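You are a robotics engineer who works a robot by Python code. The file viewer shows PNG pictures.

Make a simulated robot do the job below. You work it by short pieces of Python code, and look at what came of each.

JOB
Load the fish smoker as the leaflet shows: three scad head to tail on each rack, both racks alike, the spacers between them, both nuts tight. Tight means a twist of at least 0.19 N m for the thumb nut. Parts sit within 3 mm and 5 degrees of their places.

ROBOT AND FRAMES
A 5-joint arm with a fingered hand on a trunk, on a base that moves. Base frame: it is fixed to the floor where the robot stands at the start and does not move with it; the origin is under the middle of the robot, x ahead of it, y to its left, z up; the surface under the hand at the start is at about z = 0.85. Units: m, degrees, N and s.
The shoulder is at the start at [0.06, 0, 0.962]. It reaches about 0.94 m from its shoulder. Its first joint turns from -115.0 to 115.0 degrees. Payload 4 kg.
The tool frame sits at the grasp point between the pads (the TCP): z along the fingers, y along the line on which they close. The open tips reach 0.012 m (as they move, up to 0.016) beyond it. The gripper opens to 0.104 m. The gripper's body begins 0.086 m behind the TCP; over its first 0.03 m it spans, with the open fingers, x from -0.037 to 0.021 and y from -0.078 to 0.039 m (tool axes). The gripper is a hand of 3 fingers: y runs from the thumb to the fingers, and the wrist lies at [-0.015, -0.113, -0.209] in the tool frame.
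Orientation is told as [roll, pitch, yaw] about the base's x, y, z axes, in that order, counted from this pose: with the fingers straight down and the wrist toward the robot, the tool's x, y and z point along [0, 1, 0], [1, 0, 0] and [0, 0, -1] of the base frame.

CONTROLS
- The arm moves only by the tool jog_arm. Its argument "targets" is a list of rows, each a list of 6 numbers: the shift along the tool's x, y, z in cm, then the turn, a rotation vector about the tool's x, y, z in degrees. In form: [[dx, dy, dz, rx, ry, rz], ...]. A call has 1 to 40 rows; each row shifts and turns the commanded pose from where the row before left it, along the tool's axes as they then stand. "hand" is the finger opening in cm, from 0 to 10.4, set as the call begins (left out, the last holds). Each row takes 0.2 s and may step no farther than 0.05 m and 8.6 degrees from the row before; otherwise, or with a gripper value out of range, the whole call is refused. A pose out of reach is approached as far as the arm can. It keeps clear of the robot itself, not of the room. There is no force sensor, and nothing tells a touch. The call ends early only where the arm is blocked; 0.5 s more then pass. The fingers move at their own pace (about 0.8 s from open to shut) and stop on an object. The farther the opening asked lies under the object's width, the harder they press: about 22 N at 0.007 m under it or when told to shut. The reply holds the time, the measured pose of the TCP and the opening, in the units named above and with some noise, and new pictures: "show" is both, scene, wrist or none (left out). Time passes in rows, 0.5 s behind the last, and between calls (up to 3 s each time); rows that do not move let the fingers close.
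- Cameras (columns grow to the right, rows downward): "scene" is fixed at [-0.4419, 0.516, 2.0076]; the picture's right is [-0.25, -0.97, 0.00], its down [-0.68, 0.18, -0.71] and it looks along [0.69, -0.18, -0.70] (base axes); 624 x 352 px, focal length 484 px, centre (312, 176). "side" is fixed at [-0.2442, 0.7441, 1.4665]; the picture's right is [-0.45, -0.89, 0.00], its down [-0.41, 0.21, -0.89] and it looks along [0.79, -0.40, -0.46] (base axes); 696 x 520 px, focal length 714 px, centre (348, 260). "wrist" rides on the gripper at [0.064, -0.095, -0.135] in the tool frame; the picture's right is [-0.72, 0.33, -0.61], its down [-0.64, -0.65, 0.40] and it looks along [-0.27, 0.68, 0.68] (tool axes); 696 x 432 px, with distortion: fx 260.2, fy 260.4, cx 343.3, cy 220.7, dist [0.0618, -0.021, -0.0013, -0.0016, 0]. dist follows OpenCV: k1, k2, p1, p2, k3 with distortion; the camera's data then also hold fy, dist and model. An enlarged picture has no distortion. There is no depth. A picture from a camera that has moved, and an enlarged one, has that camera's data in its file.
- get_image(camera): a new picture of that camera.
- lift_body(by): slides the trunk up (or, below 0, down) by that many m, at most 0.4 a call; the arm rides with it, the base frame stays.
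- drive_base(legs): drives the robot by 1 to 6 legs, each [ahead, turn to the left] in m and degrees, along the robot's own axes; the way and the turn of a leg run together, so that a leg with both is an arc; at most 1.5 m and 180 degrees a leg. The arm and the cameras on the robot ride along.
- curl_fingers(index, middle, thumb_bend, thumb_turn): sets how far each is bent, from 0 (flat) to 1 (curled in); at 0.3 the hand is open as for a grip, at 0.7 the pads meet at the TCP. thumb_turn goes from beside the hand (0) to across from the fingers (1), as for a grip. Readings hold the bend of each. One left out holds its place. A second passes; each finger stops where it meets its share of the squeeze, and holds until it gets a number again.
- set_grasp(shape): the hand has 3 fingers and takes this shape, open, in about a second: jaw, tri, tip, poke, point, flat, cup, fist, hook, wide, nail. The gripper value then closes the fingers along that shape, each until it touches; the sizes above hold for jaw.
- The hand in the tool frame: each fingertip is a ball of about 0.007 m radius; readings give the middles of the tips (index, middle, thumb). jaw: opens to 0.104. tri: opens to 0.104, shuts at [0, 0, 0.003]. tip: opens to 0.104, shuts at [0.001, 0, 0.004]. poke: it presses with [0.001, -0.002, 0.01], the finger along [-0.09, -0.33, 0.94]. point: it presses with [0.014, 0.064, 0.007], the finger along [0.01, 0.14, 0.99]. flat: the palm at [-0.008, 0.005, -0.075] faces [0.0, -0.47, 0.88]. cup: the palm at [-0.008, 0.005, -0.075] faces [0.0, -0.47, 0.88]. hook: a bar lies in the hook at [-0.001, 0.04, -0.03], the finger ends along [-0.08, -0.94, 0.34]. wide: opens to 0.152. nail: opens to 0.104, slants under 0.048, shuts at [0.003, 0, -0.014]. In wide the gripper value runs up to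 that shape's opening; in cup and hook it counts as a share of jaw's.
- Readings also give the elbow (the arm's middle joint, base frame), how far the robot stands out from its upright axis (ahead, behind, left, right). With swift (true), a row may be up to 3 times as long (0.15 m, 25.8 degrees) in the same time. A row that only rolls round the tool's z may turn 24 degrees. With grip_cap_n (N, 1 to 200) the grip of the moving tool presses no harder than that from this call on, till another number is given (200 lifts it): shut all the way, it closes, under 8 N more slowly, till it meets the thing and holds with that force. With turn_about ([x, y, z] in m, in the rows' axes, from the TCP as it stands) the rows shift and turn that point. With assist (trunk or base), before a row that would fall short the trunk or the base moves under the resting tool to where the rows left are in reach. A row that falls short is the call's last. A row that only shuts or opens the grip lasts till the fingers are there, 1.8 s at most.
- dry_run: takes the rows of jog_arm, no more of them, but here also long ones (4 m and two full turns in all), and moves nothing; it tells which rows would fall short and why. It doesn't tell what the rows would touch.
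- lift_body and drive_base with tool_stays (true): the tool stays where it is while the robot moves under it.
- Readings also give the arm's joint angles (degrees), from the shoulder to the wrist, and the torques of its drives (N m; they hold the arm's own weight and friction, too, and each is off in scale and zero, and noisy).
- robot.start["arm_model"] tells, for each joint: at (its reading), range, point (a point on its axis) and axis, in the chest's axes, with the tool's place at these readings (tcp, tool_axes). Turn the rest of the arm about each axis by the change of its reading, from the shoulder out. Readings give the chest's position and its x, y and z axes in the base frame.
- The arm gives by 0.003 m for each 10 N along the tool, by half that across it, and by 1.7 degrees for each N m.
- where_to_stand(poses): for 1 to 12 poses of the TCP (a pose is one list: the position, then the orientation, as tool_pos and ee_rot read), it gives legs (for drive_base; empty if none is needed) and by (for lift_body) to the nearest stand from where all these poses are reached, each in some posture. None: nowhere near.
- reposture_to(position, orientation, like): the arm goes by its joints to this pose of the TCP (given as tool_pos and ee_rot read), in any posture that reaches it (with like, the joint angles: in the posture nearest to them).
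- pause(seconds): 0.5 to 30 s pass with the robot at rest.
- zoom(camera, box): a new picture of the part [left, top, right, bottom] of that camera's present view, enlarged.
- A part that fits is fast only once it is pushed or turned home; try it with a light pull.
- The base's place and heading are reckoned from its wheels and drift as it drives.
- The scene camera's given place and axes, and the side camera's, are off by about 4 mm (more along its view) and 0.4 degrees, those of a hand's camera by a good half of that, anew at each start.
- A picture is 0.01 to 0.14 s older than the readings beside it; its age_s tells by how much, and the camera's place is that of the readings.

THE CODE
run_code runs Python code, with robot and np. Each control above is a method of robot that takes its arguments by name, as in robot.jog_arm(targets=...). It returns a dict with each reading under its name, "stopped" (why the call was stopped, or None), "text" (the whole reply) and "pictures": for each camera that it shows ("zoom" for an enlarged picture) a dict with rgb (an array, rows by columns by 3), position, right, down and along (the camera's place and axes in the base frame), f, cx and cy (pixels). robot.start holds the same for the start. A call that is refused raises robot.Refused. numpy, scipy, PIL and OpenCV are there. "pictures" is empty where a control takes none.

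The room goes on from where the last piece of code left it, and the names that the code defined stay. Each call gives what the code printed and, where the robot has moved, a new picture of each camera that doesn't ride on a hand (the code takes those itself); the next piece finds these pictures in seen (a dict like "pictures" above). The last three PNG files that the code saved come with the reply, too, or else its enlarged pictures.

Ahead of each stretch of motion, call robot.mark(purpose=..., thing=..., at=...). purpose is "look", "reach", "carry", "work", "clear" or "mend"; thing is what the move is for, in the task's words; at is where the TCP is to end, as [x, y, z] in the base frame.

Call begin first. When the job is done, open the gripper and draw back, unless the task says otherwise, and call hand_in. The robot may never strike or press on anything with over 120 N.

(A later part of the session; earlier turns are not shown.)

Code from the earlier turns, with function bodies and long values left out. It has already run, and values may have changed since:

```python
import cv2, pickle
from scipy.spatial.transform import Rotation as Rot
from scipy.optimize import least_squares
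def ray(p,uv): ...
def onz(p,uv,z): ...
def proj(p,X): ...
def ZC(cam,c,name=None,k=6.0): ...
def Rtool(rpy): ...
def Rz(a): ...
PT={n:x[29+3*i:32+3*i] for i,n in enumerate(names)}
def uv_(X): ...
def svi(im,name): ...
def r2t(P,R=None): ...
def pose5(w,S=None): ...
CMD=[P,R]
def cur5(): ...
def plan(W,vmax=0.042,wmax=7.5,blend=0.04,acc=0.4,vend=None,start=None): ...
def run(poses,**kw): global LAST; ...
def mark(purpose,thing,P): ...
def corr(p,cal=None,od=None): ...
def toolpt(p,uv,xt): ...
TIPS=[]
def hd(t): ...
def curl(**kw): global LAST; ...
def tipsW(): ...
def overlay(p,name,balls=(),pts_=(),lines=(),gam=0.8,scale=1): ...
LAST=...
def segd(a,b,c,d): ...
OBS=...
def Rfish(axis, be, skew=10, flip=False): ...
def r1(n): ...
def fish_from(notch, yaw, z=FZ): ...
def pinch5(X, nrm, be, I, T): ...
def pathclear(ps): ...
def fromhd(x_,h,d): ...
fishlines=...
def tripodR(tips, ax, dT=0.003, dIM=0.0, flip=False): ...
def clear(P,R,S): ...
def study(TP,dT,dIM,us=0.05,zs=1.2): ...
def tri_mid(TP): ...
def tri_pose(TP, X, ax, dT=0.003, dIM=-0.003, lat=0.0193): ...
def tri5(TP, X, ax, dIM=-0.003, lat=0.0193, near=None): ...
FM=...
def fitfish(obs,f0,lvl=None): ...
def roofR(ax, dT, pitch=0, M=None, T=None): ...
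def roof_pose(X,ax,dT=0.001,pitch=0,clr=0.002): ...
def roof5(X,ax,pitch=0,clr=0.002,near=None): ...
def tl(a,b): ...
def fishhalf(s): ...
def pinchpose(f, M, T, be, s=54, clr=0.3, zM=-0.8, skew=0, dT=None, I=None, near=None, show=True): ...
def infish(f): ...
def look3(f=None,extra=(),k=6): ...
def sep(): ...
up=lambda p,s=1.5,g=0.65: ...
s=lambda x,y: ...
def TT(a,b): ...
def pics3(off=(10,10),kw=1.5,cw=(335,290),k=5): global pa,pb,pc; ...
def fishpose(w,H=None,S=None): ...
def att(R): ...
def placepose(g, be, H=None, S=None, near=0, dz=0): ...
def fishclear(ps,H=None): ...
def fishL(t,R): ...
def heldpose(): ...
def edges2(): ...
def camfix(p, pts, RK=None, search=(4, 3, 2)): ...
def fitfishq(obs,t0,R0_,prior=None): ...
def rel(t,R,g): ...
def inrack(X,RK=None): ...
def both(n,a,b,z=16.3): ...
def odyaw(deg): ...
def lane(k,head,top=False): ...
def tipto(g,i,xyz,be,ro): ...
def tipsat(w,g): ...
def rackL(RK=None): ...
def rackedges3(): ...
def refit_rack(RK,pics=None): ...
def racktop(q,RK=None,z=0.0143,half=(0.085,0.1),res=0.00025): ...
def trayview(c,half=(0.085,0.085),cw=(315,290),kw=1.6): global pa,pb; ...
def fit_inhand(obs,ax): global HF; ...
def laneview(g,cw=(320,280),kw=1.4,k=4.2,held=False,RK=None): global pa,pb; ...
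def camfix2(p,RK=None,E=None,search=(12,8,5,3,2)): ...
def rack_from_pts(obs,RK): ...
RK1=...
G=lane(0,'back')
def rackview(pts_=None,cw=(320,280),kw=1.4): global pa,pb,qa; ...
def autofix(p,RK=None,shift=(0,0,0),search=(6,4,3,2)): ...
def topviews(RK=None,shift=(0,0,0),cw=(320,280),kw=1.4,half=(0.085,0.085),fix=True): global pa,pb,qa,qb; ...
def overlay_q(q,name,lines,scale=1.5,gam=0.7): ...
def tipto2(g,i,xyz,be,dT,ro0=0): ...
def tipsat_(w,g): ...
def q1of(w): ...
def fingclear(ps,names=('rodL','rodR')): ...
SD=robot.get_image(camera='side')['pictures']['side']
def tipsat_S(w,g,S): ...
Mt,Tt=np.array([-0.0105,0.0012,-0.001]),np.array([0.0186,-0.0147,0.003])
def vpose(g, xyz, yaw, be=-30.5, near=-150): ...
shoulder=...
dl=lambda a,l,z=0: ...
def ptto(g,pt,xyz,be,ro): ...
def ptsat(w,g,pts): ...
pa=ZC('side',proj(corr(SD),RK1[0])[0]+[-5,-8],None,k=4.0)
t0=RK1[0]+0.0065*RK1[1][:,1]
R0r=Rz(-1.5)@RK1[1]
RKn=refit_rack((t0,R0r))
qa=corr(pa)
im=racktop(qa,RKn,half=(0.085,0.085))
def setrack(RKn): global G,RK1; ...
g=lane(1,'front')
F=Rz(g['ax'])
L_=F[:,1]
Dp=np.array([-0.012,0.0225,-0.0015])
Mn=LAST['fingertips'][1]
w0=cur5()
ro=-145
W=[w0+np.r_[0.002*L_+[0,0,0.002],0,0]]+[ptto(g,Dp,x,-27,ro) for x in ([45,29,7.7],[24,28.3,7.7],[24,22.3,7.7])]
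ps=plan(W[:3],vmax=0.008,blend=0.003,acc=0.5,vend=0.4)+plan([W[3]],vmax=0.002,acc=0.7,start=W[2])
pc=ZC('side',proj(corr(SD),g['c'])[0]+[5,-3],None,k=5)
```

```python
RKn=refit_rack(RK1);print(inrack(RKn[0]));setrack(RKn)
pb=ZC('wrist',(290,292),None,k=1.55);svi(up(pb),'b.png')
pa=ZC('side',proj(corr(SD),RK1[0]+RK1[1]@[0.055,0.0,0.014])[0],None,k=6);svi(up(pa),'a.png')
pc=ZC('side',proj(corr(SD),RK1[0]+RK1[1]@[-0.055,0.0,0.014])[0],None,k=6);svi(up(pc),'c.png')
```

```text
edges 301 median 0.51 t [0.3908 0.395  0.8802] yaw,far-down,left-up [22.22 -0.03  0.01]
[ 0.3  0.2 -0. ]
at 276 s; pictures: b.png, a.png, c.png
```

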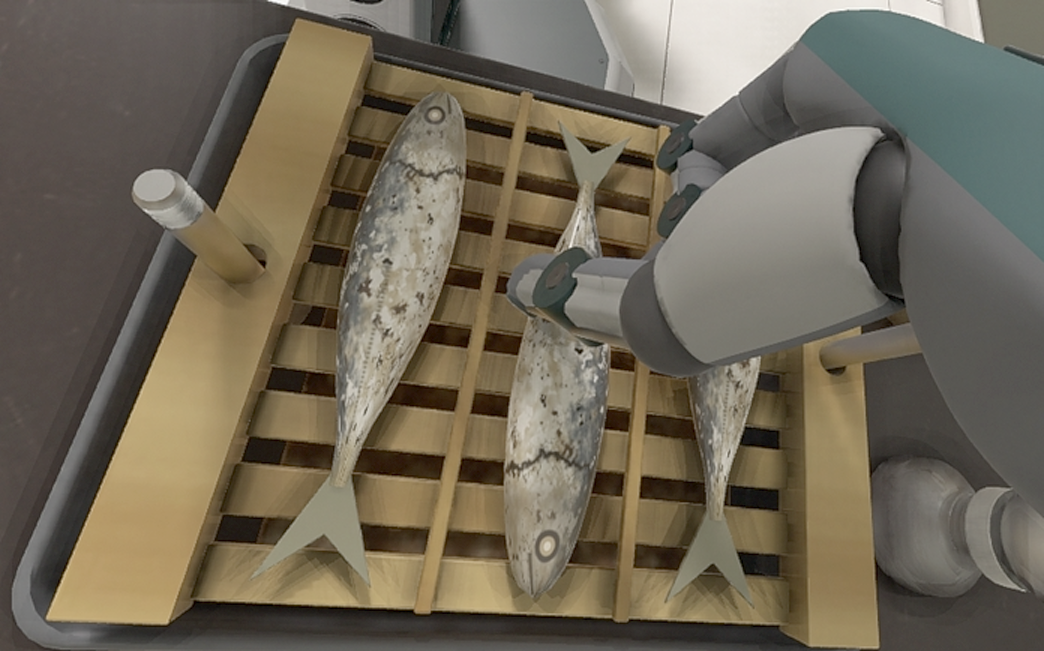

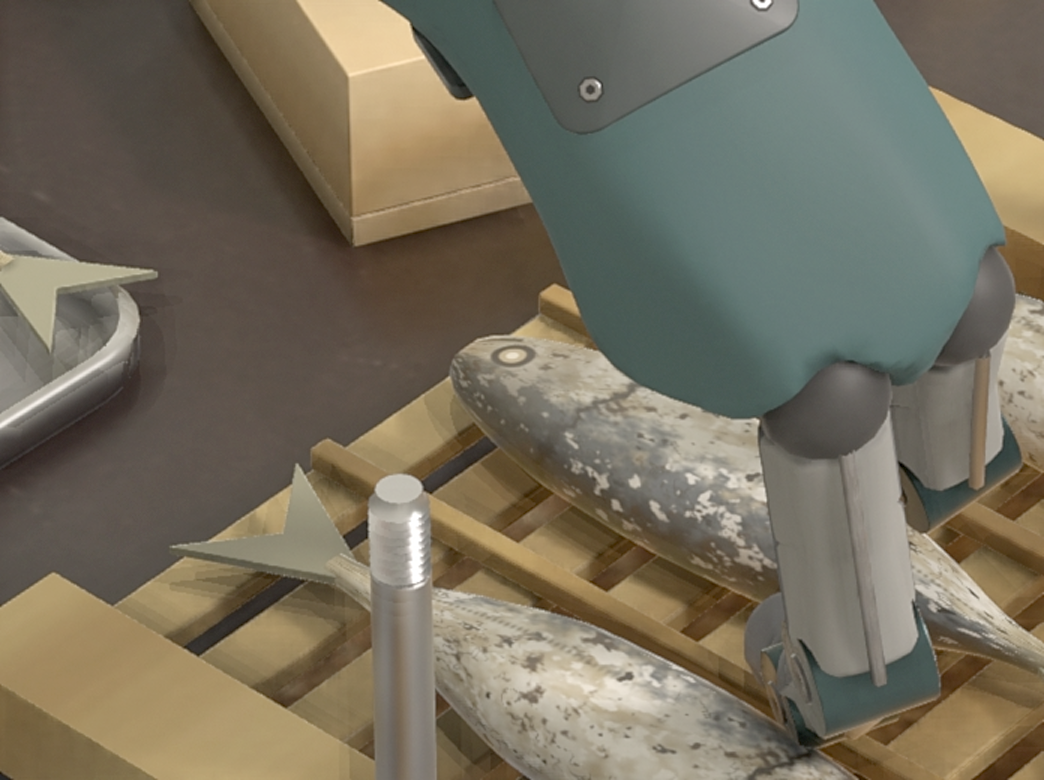

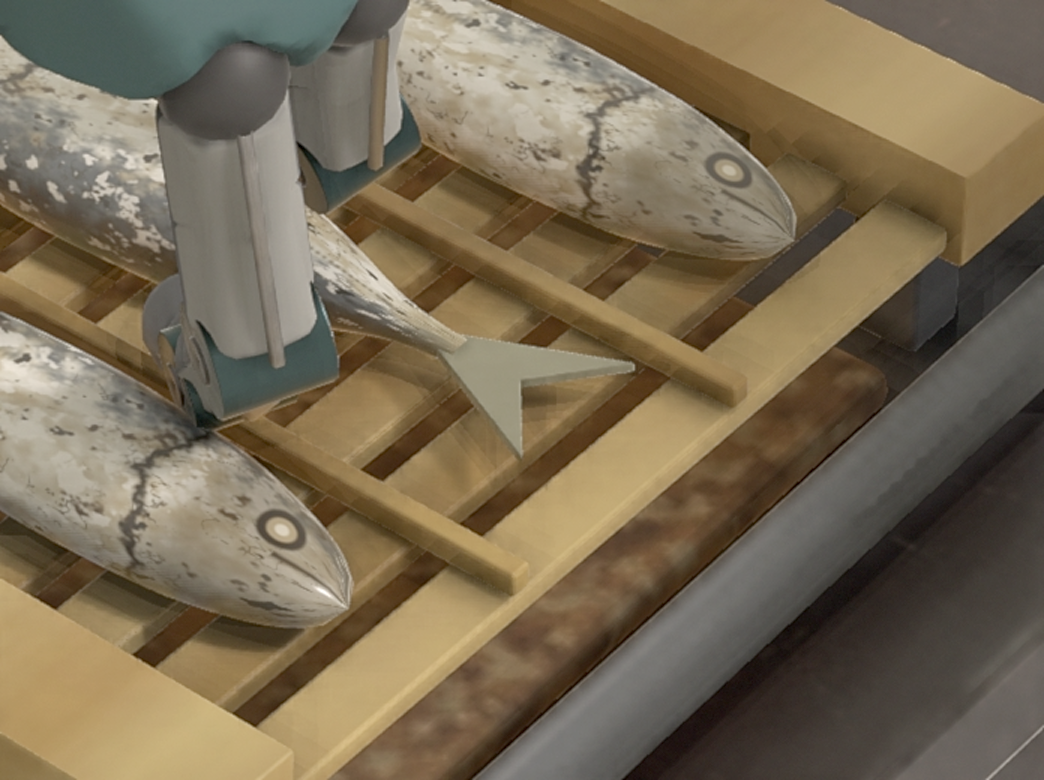

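```python
m=lambda *v:np.array(v)/1000
pts=[(m(-75.7,-97.7,15.5),s(295,20)),(m(-75.7,-76.2,15.5),s(371,37)),(m(75.7,-97.7,15.5),s(48,620)),(m(75.7,-76.2,15.5),s(170,624)),(m(75.7,76.2,15.5),s(809,646)),(m(75.7,97.7,15.5),s(880,648)),(m(-73.5,-25,8),s(526,92)),(m(73.5,-25,8),s(423,611)),(m(-73.5,25,8),s(664,126)),(m(73.5,25,8),s(622,618))]
def camfix6(p,pts,RK):
    def g_(v):
        t=RK[0]+v[:3];R=Rot.from_rotvec(v[3:]).as_matrix()@RK[1]
        return np.concatenate([proj(corr(p),t+R@X)[0]-uv for X,uv in pts])
    s_=least_squares(g_,np.zeros(6),x_scale=1e-3);v=s_.x;t=RK[0]+v[:3];R=Rot.from_rotvec(v[3:]).as_matrix()@RK[1]
    print('apparent rack shift uvz',(uv_(v[:3])*1000).round(1),'rot',np.degrees(v[3:]).round(2),'res',s_.fun.round(1))
    Q=RK[1]@R.T;q=dict(corr(p));q['position']=RK[0]+Q@(q['position']-t)
    for k in ('right','down','along'): q[k]=Q@q[k]
    return q
qb=camfix6(pb,pts,RK1);qa,qc=corr(pa),corr(pc)
FM.update(notch=(-0.056,0,0.0008),tl=(-0.065,0.0125,0.0008),tr=(-0.065,-0.0125,0.0008))
for nm,gg,obs in (('fish2',lane(1,'front'),[('notch',qb,s(713,563)),('tl',qb,s(667,601)),('tr',qb,s(753,606)),('notch',qa,s(285,533)),('tr',qa,s(171,546)),('tl',qa,s(298,463)),('eye',qc,s(281,530)),('nose',qc,s(348,607))]),
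  ('fish4',lane(0,'back'),[('eye',qb,s(548,545)),('notch',qb,s(591,154)),('tr',qb,s(560,119)),('tl',qb,s(631,137)),('eye',qa,s(511,355)),('notch',qc,s(521,380)),('tl',qc,s(521,455)),('tr',qc,s(634,364))]),
  ('fish3',lane(-1,'front'),[('eye',qb,s(435,115)),('notch',qb,s(324,535)),('tl',qb,s(252,578)),('tr',qb,s(370,590)),('eye',qc,s(729,170)),('nose',qc,s(793,240))])):
    t,R=fitfishq(obs,gg['c'],Rz(gg['ax']));print(nm);rel(t,R,gg)
pl=ZC('side',(552,200),None,k=12);svi(up(pl),'a.png')
```

```text
apparent rack shift uvz [-0.1 -3.2 -0.2] rot [0.33 0.4  0.28] res [ 0.6 -0.7 -0.9  0.   0.8 -0.2 -0.7 -0.3  1.  -0.9 -0.3 -0.7  0.5  0.7 -0.2  0.8  0.1 -0.1 -0.9  1.4]
res [-0.3 -0.1 -0.3 -0.6  0.1 -0.4 -2.4 -1.2  1.8  1.1 -0.2 -0.2  3.3  0.4 -3.2 -0.4]
fish2
centre (along, left, up) mm [-2.7  1.8 -0.9] yaw, nose-down, left-up [-0.8  0.1  1. ]
res [ 0.   0.2  0.7 -1.1 -0.9  0.8 -0.1 -0.5  0.5  0.   1.3  0.4  0.1  0.2 -2.1 -0.5]
fish4
centre (along, left, up) mm [ 2.3 -0.5 -0.5] yaw, nose-down, left-up [ 0.4 -0.2  0.3]
res [-0.8 -0.6  0.4  0.7 -1.1  1.4  0.5 -3.4  2.1  0.5 -3.2 -0.6]
fish3
centre (along, left, up) mm [-2.1  0.5  0.4] yaw, nose-down, left-up [-0.1  1.1  3.1]
at 276 s; pictures: a.png
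```

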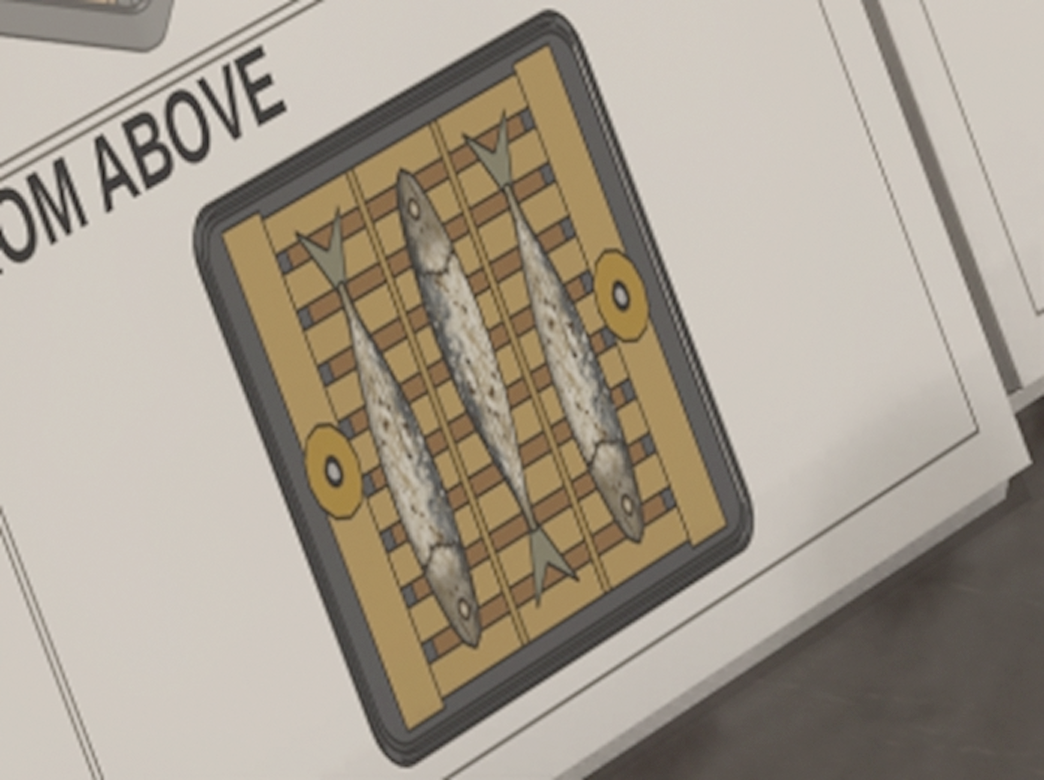

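```python
src=np.float32([(223,234),(407,730),(549,46),(728,526)]);dst=np.float32([(75.7,97.7),(-75.7,97.7),(75.7,-97.7),(-75.7,-97.7)])
Hm=cv2.getPerspectiveTransform(src,dst)
P_={'L nose':(474,646),'L notch':(325,252),'L f1':(296,233),'L f2':(338,207),'L eye':(463,607),'M nose':(402,169),'M notch':(548,561),'M f1':(538,605),'M f2':(578,581),'M eye':(414,209),'R nose':(638,541),'R notch':(491,152),'R f1':(464,136),'R f2':(505,111),'R eye':(627,505),'nutL':(334,472),'nutR':(621,296)}
for k,v in P_.items(): print(k,cv2.perspectiveTransform(np.float32([[v]]),Hm)[0,0].round(1))
A=np.array([[0,-4,440],[-4,0,360],[0,0,1.]])
im=cv2.warpPerspective(up(pl),A@Hm,(880,720),flags=cv2.INTER_CUBIC)
for y in (-50,0,50): im[::3,440-4*y]=(255,0,0)
for x in (-65,0,65): im[360-4*x,::3]=(255,0,0)
svi(im,'a.png')
im=racktop(qb,RK1,half=(0.09,0.11),z=0.0145)
for y in (-50,0,50): im[::2,440-4*y]=(255,0,0)
for x in (-65,0,65): im[360-4*x,::2]=(255,0,0)
svi(im,'b.png')
```

```text
L nose [-65.4  50.5]
L notch [56.2 51.8]
L f1 [65.3 62.4]
L f2 [65.7 37.3]
L eye [-54.   48.8]
M nose [65.9 -1. ]
M notch [-55.8  -1.1]
M f1 [-65.3  11.9]
M f2 [-65.6 -12.2]
M eye [53.9  0.4]
R nose [-65.  -49.5]
R notch [ 57.  -48.4]
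R f1 [ 65.1 -37.9]
R f2 [ 65.4 -63.1]
R eye [-54.2 -50.7]
nutL [-0.5 86.8]
nutR [  0.1 -86.9]
at 276 s; pictures: a.png, b.png
```

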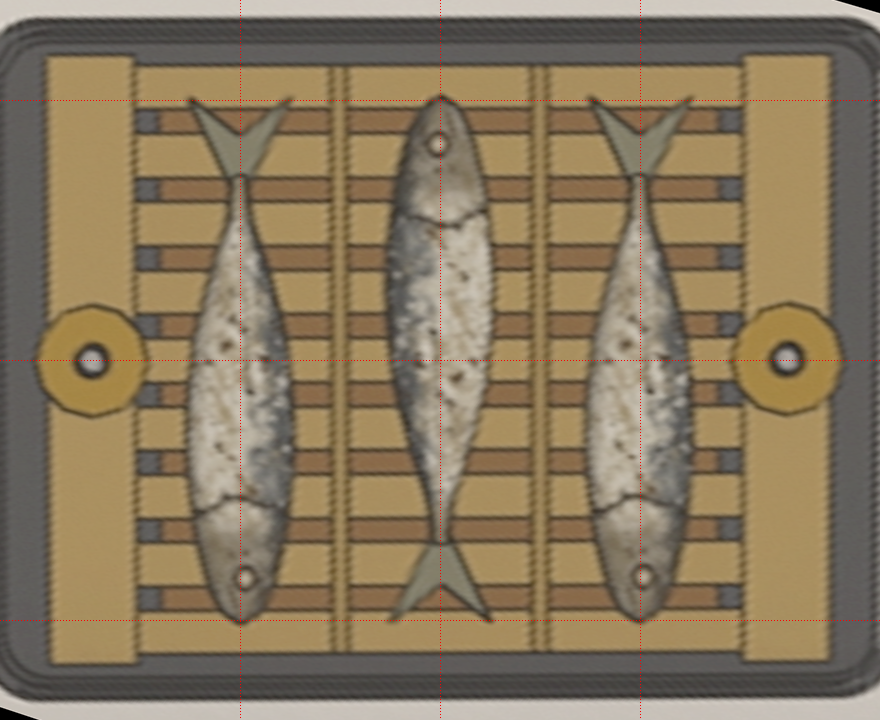

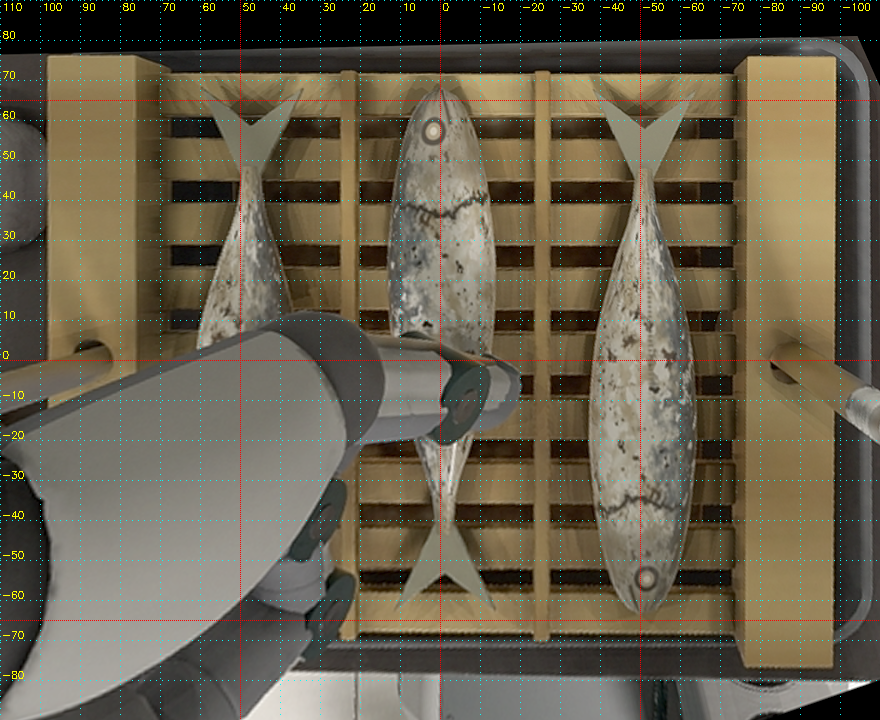

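```python
Me=np.array([-0.011,0.040,0.004])
def ptyaw(g,pt,xyz,be,yaw=0,near=-150):
    def e(v):
        R=pose5(ptto(g,pt,xyz,be,v[0]))[1];y=Rz(g['ax']).T@R[:,1];return [np.degrees(np.arctan2(y[1],y[0]))-yaw]
    return ptto(g,pt,xyz,be,least_squares(e,[near]).x[0])
gF={k:lane(k,'front') for k in (1,0,-1)};g=gF[1];F=Rz(g['ax'])
for k in (1,0,-1):
    for yw in (0,-10):
        w=ptyaw(gF[k],Me,[-78,0,2],-28,yaw=-yw);print(k,yw,w.round(3),ptsat(w,gF[k],[Me,Tt,[0.006,0.0295,-0.025],[-0.013,0.038,-0.082]]),clear(*pose5(w),shoulder())[:5])
print([t for t in TIPS if isinstance(t[0],dict) and t[0].get('middle',1)<0.6])
```

```text
1 0 [   0.484    0.476    0.908  -28.    -169.325] [[-78.0, -0.0, 2.0], [-131.4, 29.4, 14.5], [-83.4, 14.4, 33.7], [-66.0, -9.6, 86.7]] (0.064, 'palm', 'pinhead', 'D', 0.696)
1 -10 [   0.483    0.482    0.907  -28.    -181.849] [[-78.0, -0.0, 2.0], [-136.3, 19.8, 11.1], [-86.8, 16.2, 32.0], [-66.6, 1.3, 87.3]] (0.071, 'palm', 'pinhead', 'D', 0.696)
0 0 [   0.503    0.429    0.907  -28.    -175.57 ] [[-78.0, -0.0, 2.0], [-131.7, 29.5, 12.7], [-83.7, 15.9, 32.9], [-66.5, -5.2, 87.1]] (0.068, 'thumb', 'egg', 'D', 0.691)
0 -10 [   0.502    0.436    0.906  -28.    -188.103] [[-78.0, -0.0, 2.0], [-136.5, 19.7, 9.8], [-87.1, 17.6, 31.1], [-67.0, 5.8, 87.2]] (0.069, 'thumb', 'egg', 'D', 0.69)
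-1 0 [   0.522    0.383    0.907  -28.    -181.878] [[-78.0, -0.0, 2.0], [-131.9, 29.6, 11.1], [-83.9, 17.4, 32.0], [-66.5, -0.7, 87.3]] (0.038, 'thumb', 'egg', 'D', 0.69)
-1 -10 [   0.521    0.389    0.906  -28.    -194.442] [[-78.0, -0.0, 2.0], [-136.6, 19.6, 8.7], [-87.3, 19.0, 30.2], [-67.2, 10.3, 86.7]] (0.036, 'thumb', 'egg', 'D', 0.69)
[({'middle': 0.585, 'thumb_bend': 0.68, 'thumb_turn': 0.765}, [1.0, 0.58, 0.67, 0.83], [[0.0058, -0.0048, -0.0586], [-0.011, 0.023, 0.0045], [0.028, -0.0122, 0.0]])]
at 276 s; pictures: none, as the robot has not moved
```

```python
w0=cur5();wh=ptyaw(g,Me,[-77,2.4,22],-28)
ps=plan([w0+np.r_[0.002*F[:,1]+[0,0,0.022],0,0],wh],vmax=0.03,blend=0.012,acc=0.35);pathclear(ps);fingclear(ps)
mark('mend','scad 2',wh)
run(ps)
curl(middle=0.45);Me=np.array(LAST['fingertips'][1]);print(infish(g))
pc=ZC('side',proj(corr(SD),tipsW()[1])[0]+[5,0],None,k=5)
overlay(pc,'c.png',lines=rackL()+fishlines(g),scale=1.5,balls=tipsW()[1:],gam=0.6)
pb=ZC('wrist',(335,250),None,k=1.5);overlay(pb,'b.png',lines=rackL(),scale=1.5,balls=tipsW()[1:],gam=0.6)
```

```text
clearance (0.037, 'palm', 'rodL', 'D', 0.575, 'q6', 77) max D 0.693 q6 77 107
finger clearance [(0.0257, 'Mprox'), (0.0287, 'Mmid'), (0.0422, 'Mtip')]
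t 277.8 stopped None | true [0.4841 0.4717 0.9272] uv [0.6263 0.2544] rpy [   4.9    9.1 -157.5] | err mm [ 0.2 -1.2 -0.7] deg [-0.1  0.2  0.3]
   w 0.0472 bend [1.0, 0.64, 0.68, 0.92] tips [[0.0058, -0.0048, -0.0586], [-0.0137, 0.0131, 0.005], [0.0183, -0.0139, 0.0032]] q [  80.9   81.3   25.2  101.8 -169.8] tq [ -0.35 -22.83  -5.64   0.53   0.1 ] trunk [-0.714, 0.276]
bend [1.0, 0.54, 0.68, 0.92] w 0.0472 stopped None tips [[0.0058, -0.0048, -0.0586], [-0.0108, 0.0283, 0.0038], [0.0183, -0.0139, 0.0032]]
   x,h,d [[5.8, 31.4, -49.7], [-10.8, 20.3, 20.1], [18.3, -13.0, -5.8]]
[[-110.7   14.9   91.6]
 [ -88.1    3.8   23.5]
 [-129.4   32.6   33.3]]
at 279 s; pictures: scene, side, c.png, b.png
```

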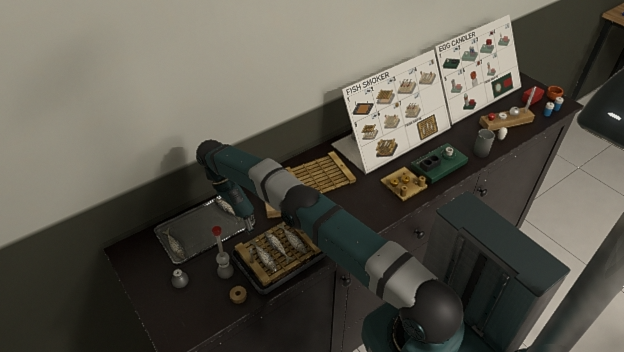

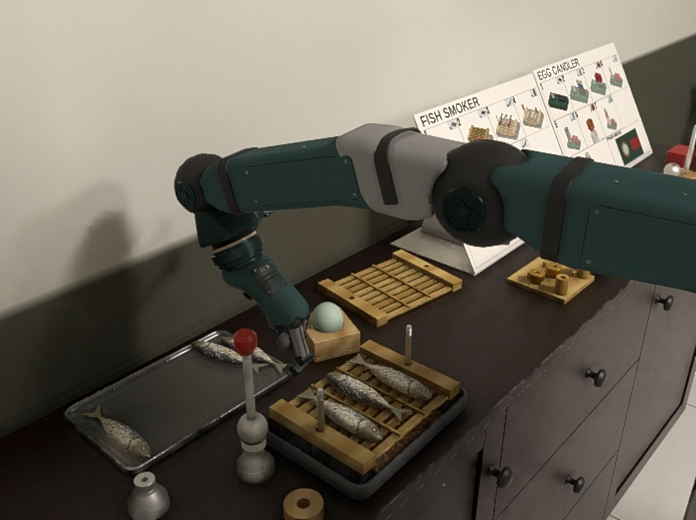

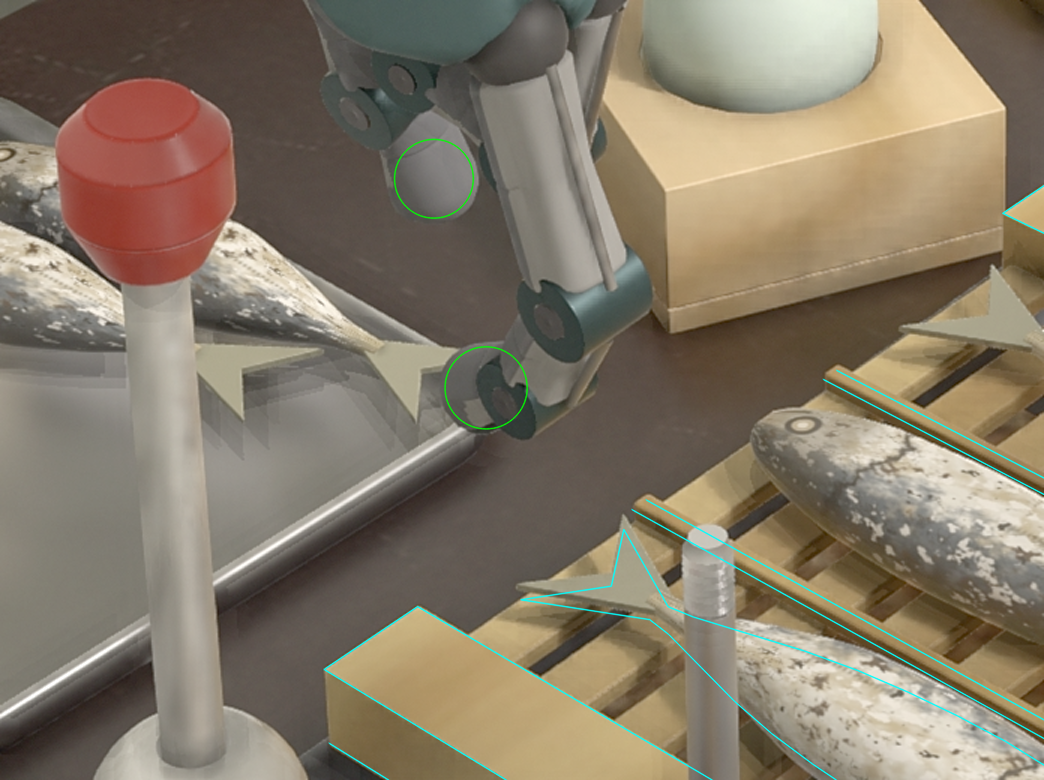

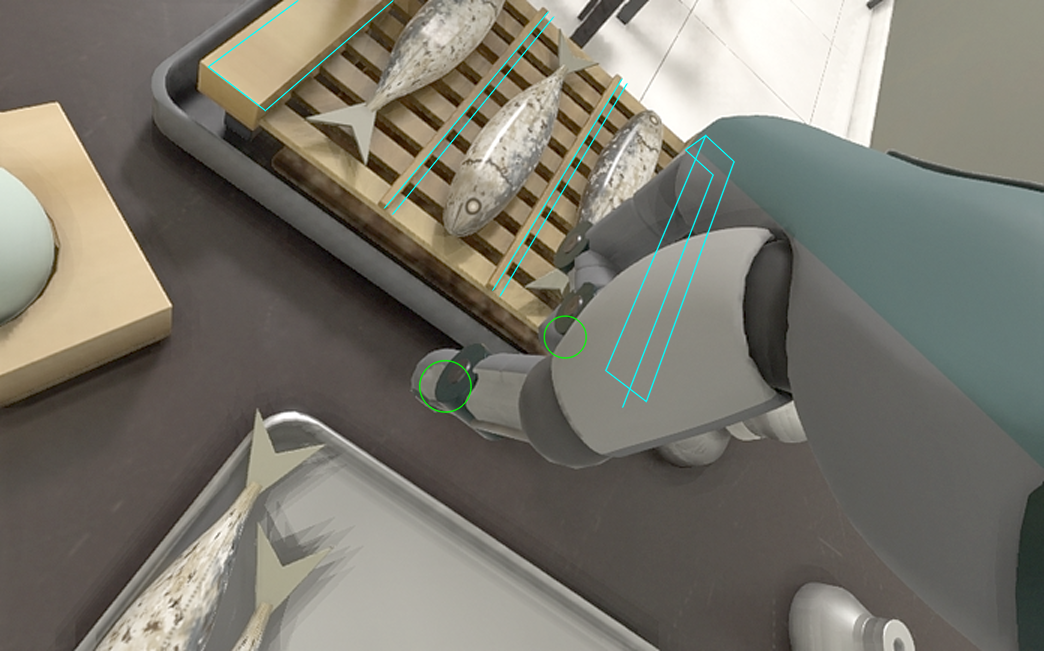

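```python
r=robot.get_image(camera='side');print(r['text'][:600])
Pm,Rm=r2t(np.array(LAST['tool_pos']),Rtool(LAST['ee_rot']))
for n,uv,xt in (('DIP',s(503,398),-0.019),('PIP',s(551,321),-0.020),('knuckle',s(520,40),-0.013),('tip',s(485,388),-0.0108)):
    X=toolpt(pc,uv,xt);print(n,(1000*X).round(1),((Pm+Rm@X-g['c'])@F*1000).round(1))
```

```text
taken
DIP [-19.   40.3  -8.5] [-74.4  -5.4  33. ]
PIP [-20.   51.7 -35.5] [-58.9  -8.7  57.6]
knuckle [-13.   36.5 -82.8] [-66.3  -5.8 107.2]
tip [-10.8  28.2   4.1] [-88.3   3.8  23.3]
at 279 s; pictures: none, as the robot has not moved
```

```python
Dq=np.array([-0.0113,0.0395,-0.008]);be=-19
W=[ptyaw(g,Dq,x,be) for x in ([-80,1.5,12],[-79,1.5,1.2],[-71.5,1.5,1.2])]
for w in W: print(ptsat(w,g,[Dq,Me,Tt]))
ps=plan(W[:2],vmax=0.014,blend=0.004,acc=0.5,vend=0.3)+plan([W[2]],vmax=0.003,acc=0.7,start=W[1]);print(len(ps));pathclear(ps)
mark('mend','scad 2',W[-1])
run(ps);sep()
def tailview(g,x=-58,cw=(345,235),kw=2.0):
    global pc,pb
    pc=ZC('side',proj(corr(SD),g['c']+Rz(g['ax'])@[x/1000+0.01,0,0])[0],None,k=6)
    overlay(pc,'c.png',lines=rackL()+fishlines(g),scale=1.5,balls=tipsW()[1:],gam=0.6)
    pb=ZC('wrist',cw,None,k=kw);svi(up(pb),'b.png')
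    pa=ZC('side',proj(corr(SD),RK1[0])[0]+[-5,-8],None,k=4.0);im=racktop(corr(pa),RK1,half=(0.085,0.085),z=0.015)
    for k in (-1,0,1): im[:,int(round((0.085-0.05*k)/0.00025))]=(255,0,0)
    for x_ in (-65,-56,56,65): im[340-4*x_,::2]=(255,0,0)
    svi(im,'a.png')
tailview(g)
```

```text
[[-80.0, 1.5, 12.0], [-94.3, 2.7, 4.3], [-134.4, 32.0, 20.2]]
[[-79.0, 1.5, 1.2], [-93.3, 2.7, -6.5], [-133.4, 32.0, 9.4]]
[[-71.5, 1.5, 1.2], [-85.8, 2.7, -6.5], [-125.9, 32.0, 9.4]]
9
clearance (0.055, 'palm', 'rodL', 'D', 0.655, 'q6', 83) max D 0.688 q6 83 102
t 281.3 stopped None | true [0.4831 0.4701 0.9045] uv [0.6247 0.2532] rpy [   3.4   18.2 -157.9] | err mm [ 3.2 -1.   3.4] deg [ 0.   0.  -0.1]
   w 0.0479 bend [1.0, 0.48, 0.67, 0.91] tips [[0.0058, -0.0048, -0.0586], [-0.0106, 0.0356, 0.0032], [0.0183, -0.0139, 0.0032]] q [  81.    68.9   52.2   77.9 -170. ] tq [  1.76 -16.52  -2.33   1.22   0.13] trunk [-0.714, 0.276]
   sep 57.3 tips [[5.8, -4.8, -58.6], [-10.6, 35.6, 3.2], [18.3, -13.9, 3.2]] tq [  1.76 -16.52  -2.33   1.22   0.13]
at 281 s; pictures: scene, side, c.png, b.png, a.png
```

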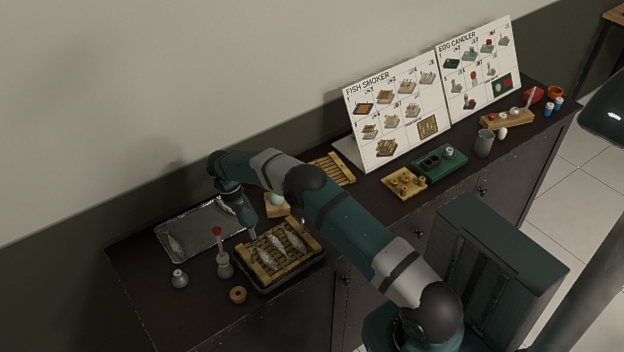

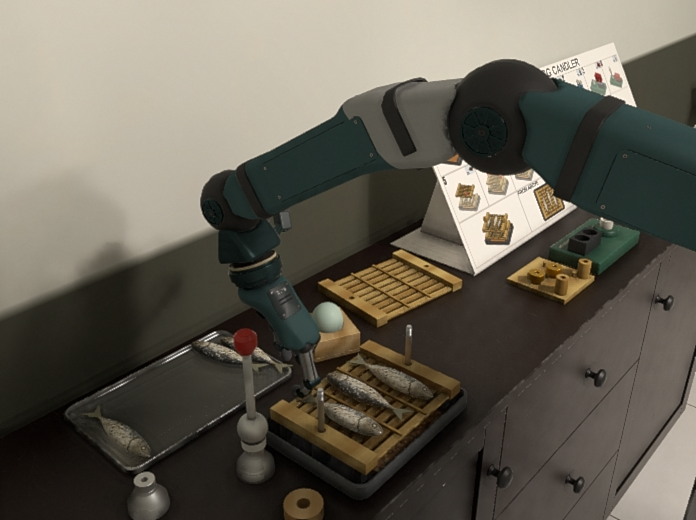

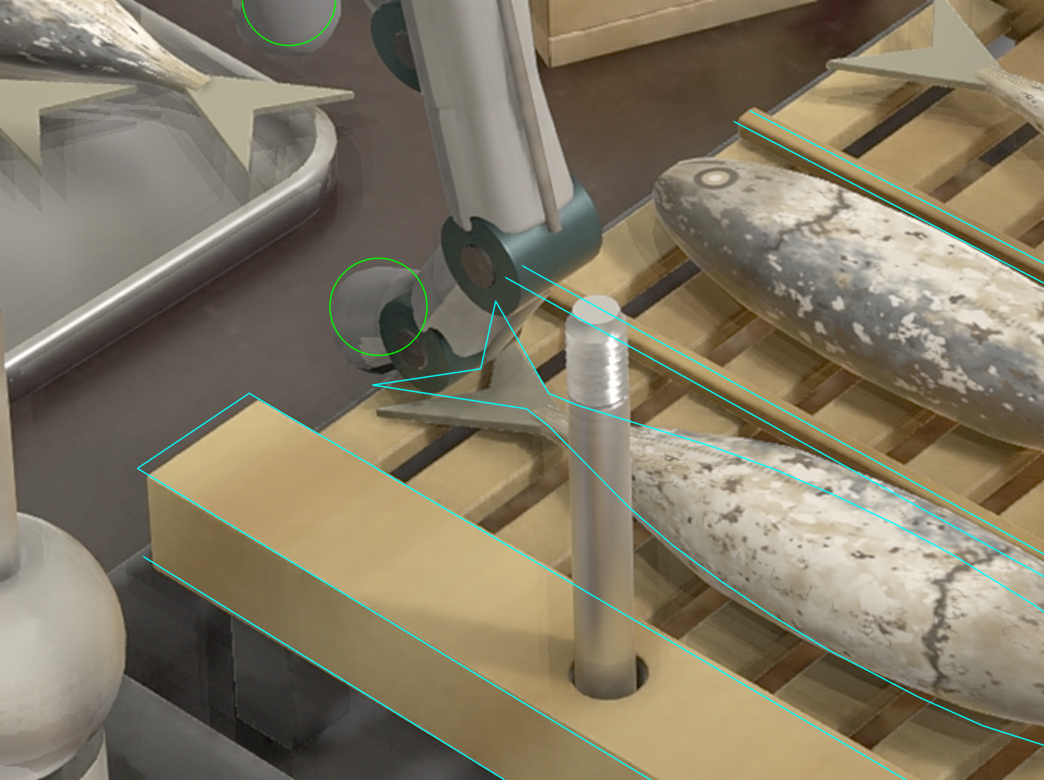

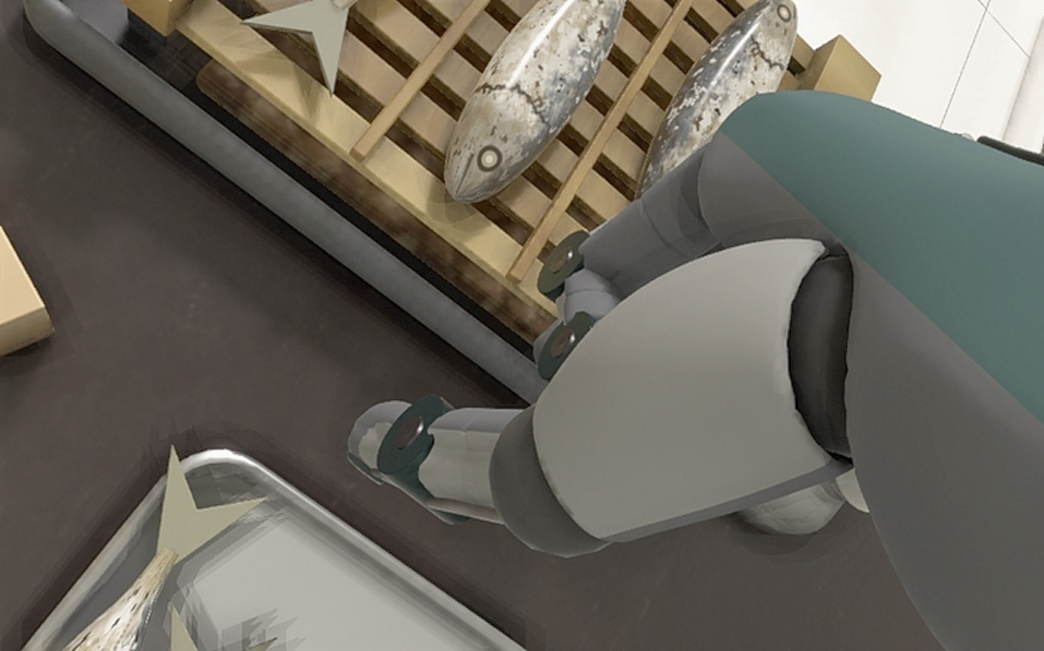

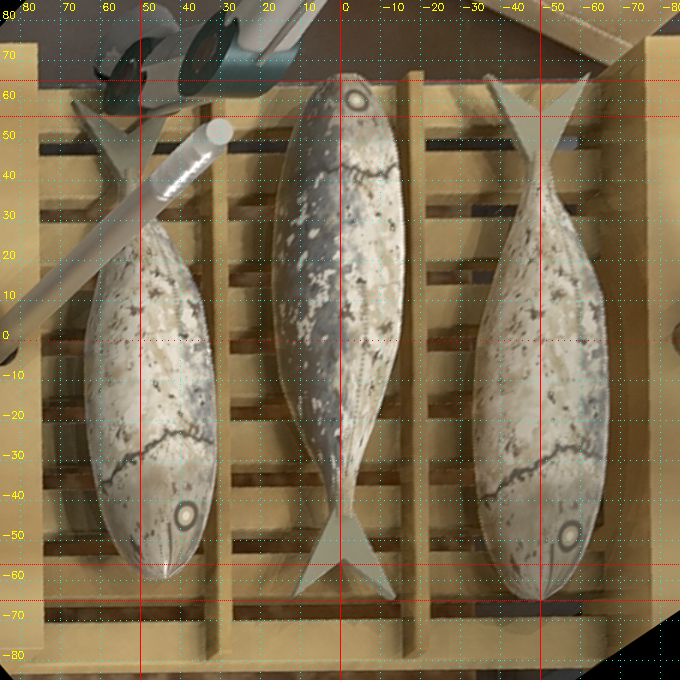

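```python
w0=cur5();w1=w0+np.r_[-0.004*F[:,0]+[0,0,0.009],0,0];w2=w0+np.r_[-0.014*F[:,0]+[0,0,0.010],0,0]
ps=plan([w1,w2],vmax=0.004,blend=0.003,acc=0.6);print(len(ps))
mark('mend','scad 2',w2)
run(ps);sep();print(infish(g))
RKn=refit_rack(RK1);print(inrack(RKn[0]));setrack(RKn);gF={k:lane(k,'front') for k in (1,0,-1)};g=gF[1];F=Rz(g['ax'])
tailview(g)
```

```text
7
t 283.0 stopped None | true [0.4944 0.4749 0.9098] uv [0.6369 0.2535] rpy [   3.4   18.1 -157.7] | err mm [ 1.5 -1.4 -1.3] deg [-0.   0.1  0.3]
   w 0.0479 bend [1.0, 0.45, 0.67, 0.91] tips [[0.0058, -0.0048, -0.0586], [-0.0109, 0.0393, 0.0035], [0.0183, -0.0139, 0.0032]] q [  81.1   71.2   46.3   81.6 -170.2] tq [  0.37 -21.59  -5.82   0.41  -0.01] trunk [-0.714, 0.276]
   sep 60.7 tips [[5.8, -4.8, -58.6], [-10.9, 39.3, 3.5], [18.3, -13.9, 3.2]] tq [  0.37 -21.59  -5.82   0.41  -0.01]
[[-112.4   17.5   72.7]
 [ -90.     4.5   -0.9]
 [-140.    33.6   17.6]]
edges 305 median 0.5 t [0.39   0.3943 0.8802] yaw,far-down,left-up [22.89 -0.03  0.01]
[-1.  -0.3  0. ]
at 283 s; pictures: scene, side, c.png, b.png, a.png
```

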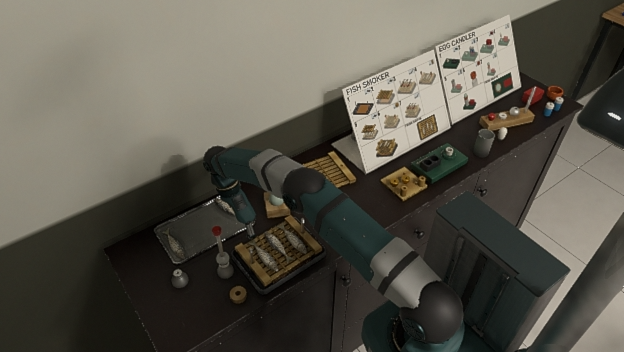

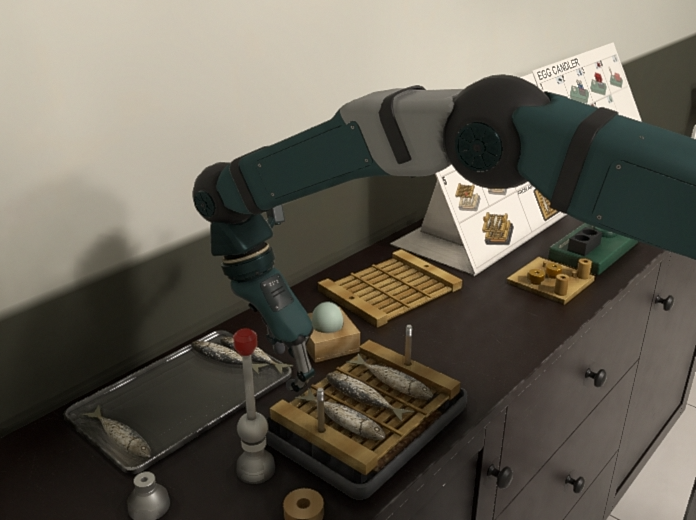

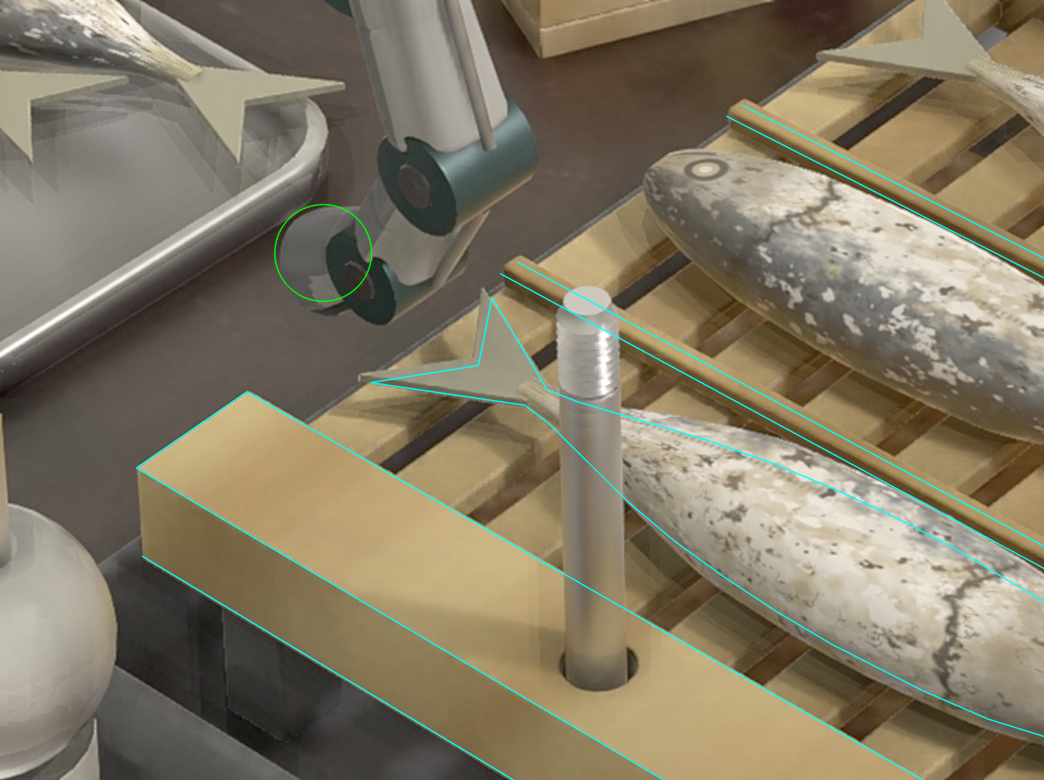

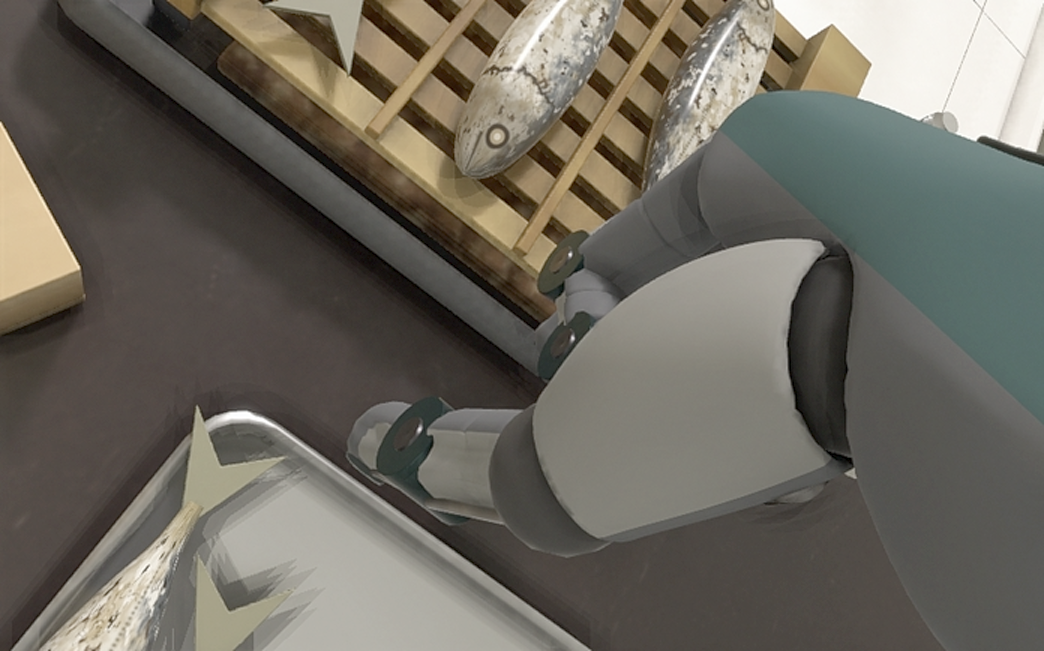

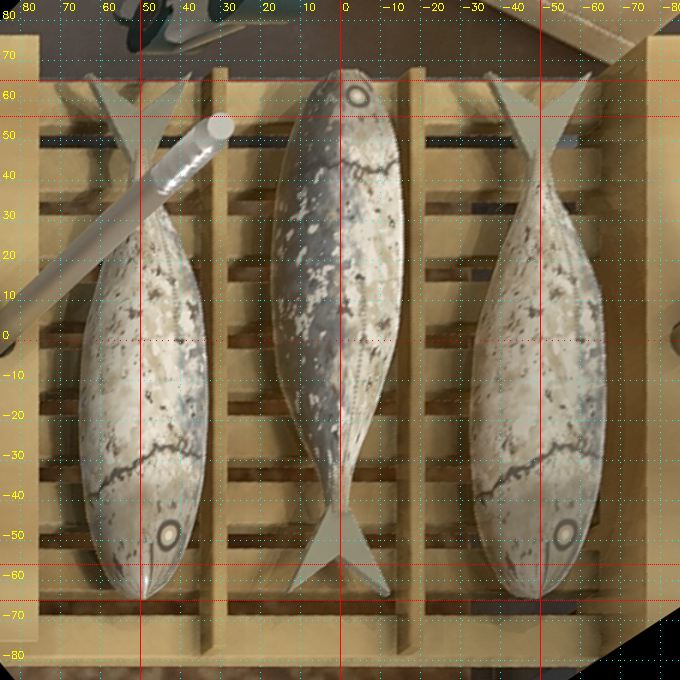

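```python
Me=np.array(LAST['fingertips'][1])
Pc,Rc_=r2t(*CMD);q=corr(pc)
def toolptC(p,uv,xt):
    Pc,Rc_=r2t(*CMD);o,d=ray(corr(p),uv);o=Rc_.T@(o-Pc);d=Rc_.T@d;return o+d*(xt-o[0])/d[0]
for n,uv,xt in (('DIP out',s(353,282),-0.018),('DIP out',s(353,282),-0.0195),('PIP out',s(412,185),-0.020),('tip',s(326,258),-0.0109)):
    X=toolptC(pc,uv,xt);print(n,(1000*X).round(1),((Pc+Rc_@X-g['c'])@F*1000).round(1))
# hinge width and radius from its outline
X=Pc+Rc_@toolptC(pc,s(353,282),-0.0187);a=np.linspace(0,2*np.pi,30)
L=[[X+Rc_@np.array([dx,0.0068*np.cos(t),0.0068*np.sin(t)]) for t in a] for dx in (0,0.0155)]
overlay(pc,'c.png',lines=L,scale=1.5,gam=0.5)
```

```text
DIP out [-18.   51.9  -9. ] [-75.3  -4.9   7.9]
DIP out [-19.5  53.  -11.3] [-73.6  -6.5   9.7]
PIP out [-20.   59.2 -40.2] [-58.6  -9.   35.1]
tip [-10.9  41.2   2.4] [-88.7   3.1   0.8]
at 283 s; pictures: c.png
```

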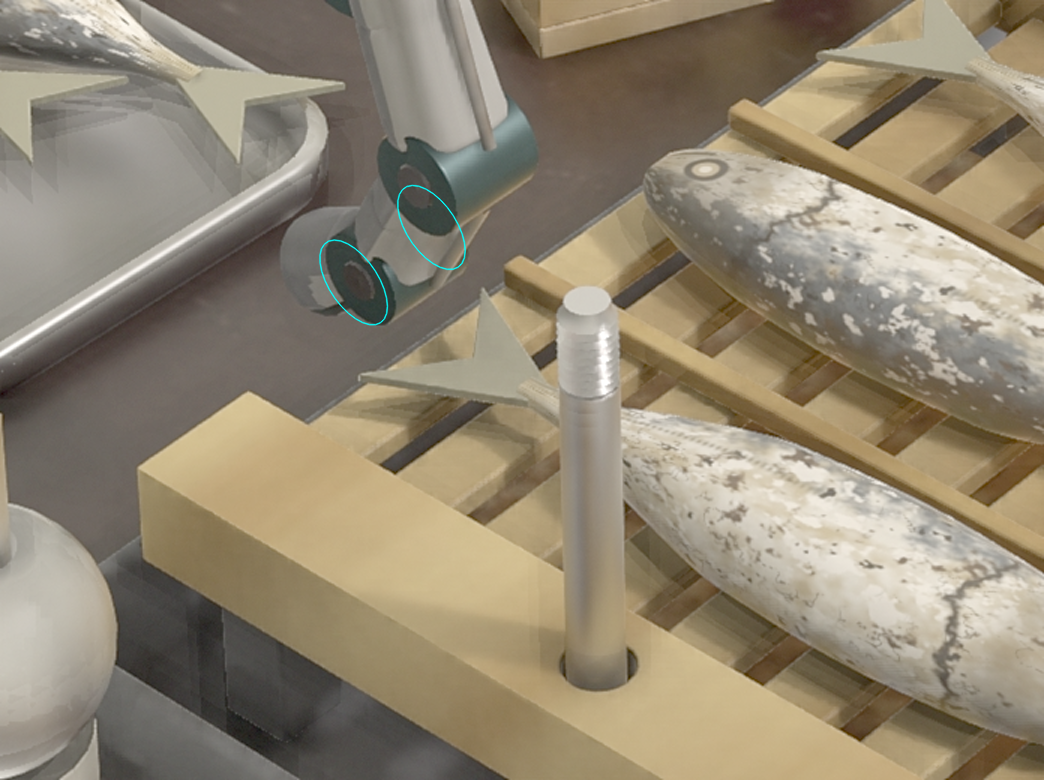

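```python
Dq=np.array([-0.011,0.052,-0.010]);g=gF[0];F=Rz(g['ax']);be=-24
print(ptsat(cur5(),g,[Dq,Me]))
W=[ptyaw(g,Dq,x,be,near=-175) for x in ([-82,-25,9],[-80,0.8,3.5],[-73,0.8,3.5])]
for w in W: print(ptsat(w,g,[Dq,Me,Tt]))
ps=plan(W[:2],vmax=0.018,blend=0.01,acc=0.5,vend=0.3)+plan([W[2]],vmax=0.0025,acc=0.7,start=W[1]);print(len(ps));pathclear(ps)
mark('mend','scad 4',W[-1])
run(ps);sep()
g4=lane(0,'back');tailview(g4,x=45)
```

```text
[[-74.6, -48.0, 9.2], [-90.9, -46.8, 0.4]]
[[-82.0, -25.0, 9.0], [-97.4, -24.3, -1.2], [-149.6, 5.2, 12.8]]
[[-80.0, 0.8, 3.5], [-95.4, 1.2, -6.8], [-147.7, 30.7, 6.6]]
[[-73.0, 0.8, 3.5], [-88.4, 1.2, -6.8], [-140.7, 30.7, 6.6]]
10
clearance (0.062, 'thumb', 'egg', 'D', 0.691, 'q6', 100) max D 0.694 q6 90 102
t 284.1 stopped None | true [0.5066 0.4597 0.9051] uv [0.6425 0.2348] rpy [   3.    14.1 -157.9] | err mm [-4.1 27.6  4.8] deg [-1.  -1.6 -1.2]
   w 0.0479 bend [1.0, 0.45, 0.67, 0.91] tips [[0.0058, -0.0048, -0.0586], [-0.0109, 0.0393, 0.0035], [0.0183, -0.0139, 0.0032]] q [  83.1   79.1   32.    91.8 -172.5] tq [  0.3  -22.94  -5.6    0.49   0.07] trunk [-0.714, 0.276]
   sep 60.7 tips [[5.8, -4.8, -58.6], [-10.9, 39.3, 3.5], [18.3, -13.9, 3.2]] tq [  0.3  -22.94  -5.6    0.49   0.07]
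at 284 s; pictures: scene, side, c.png, b.png, a.png
```

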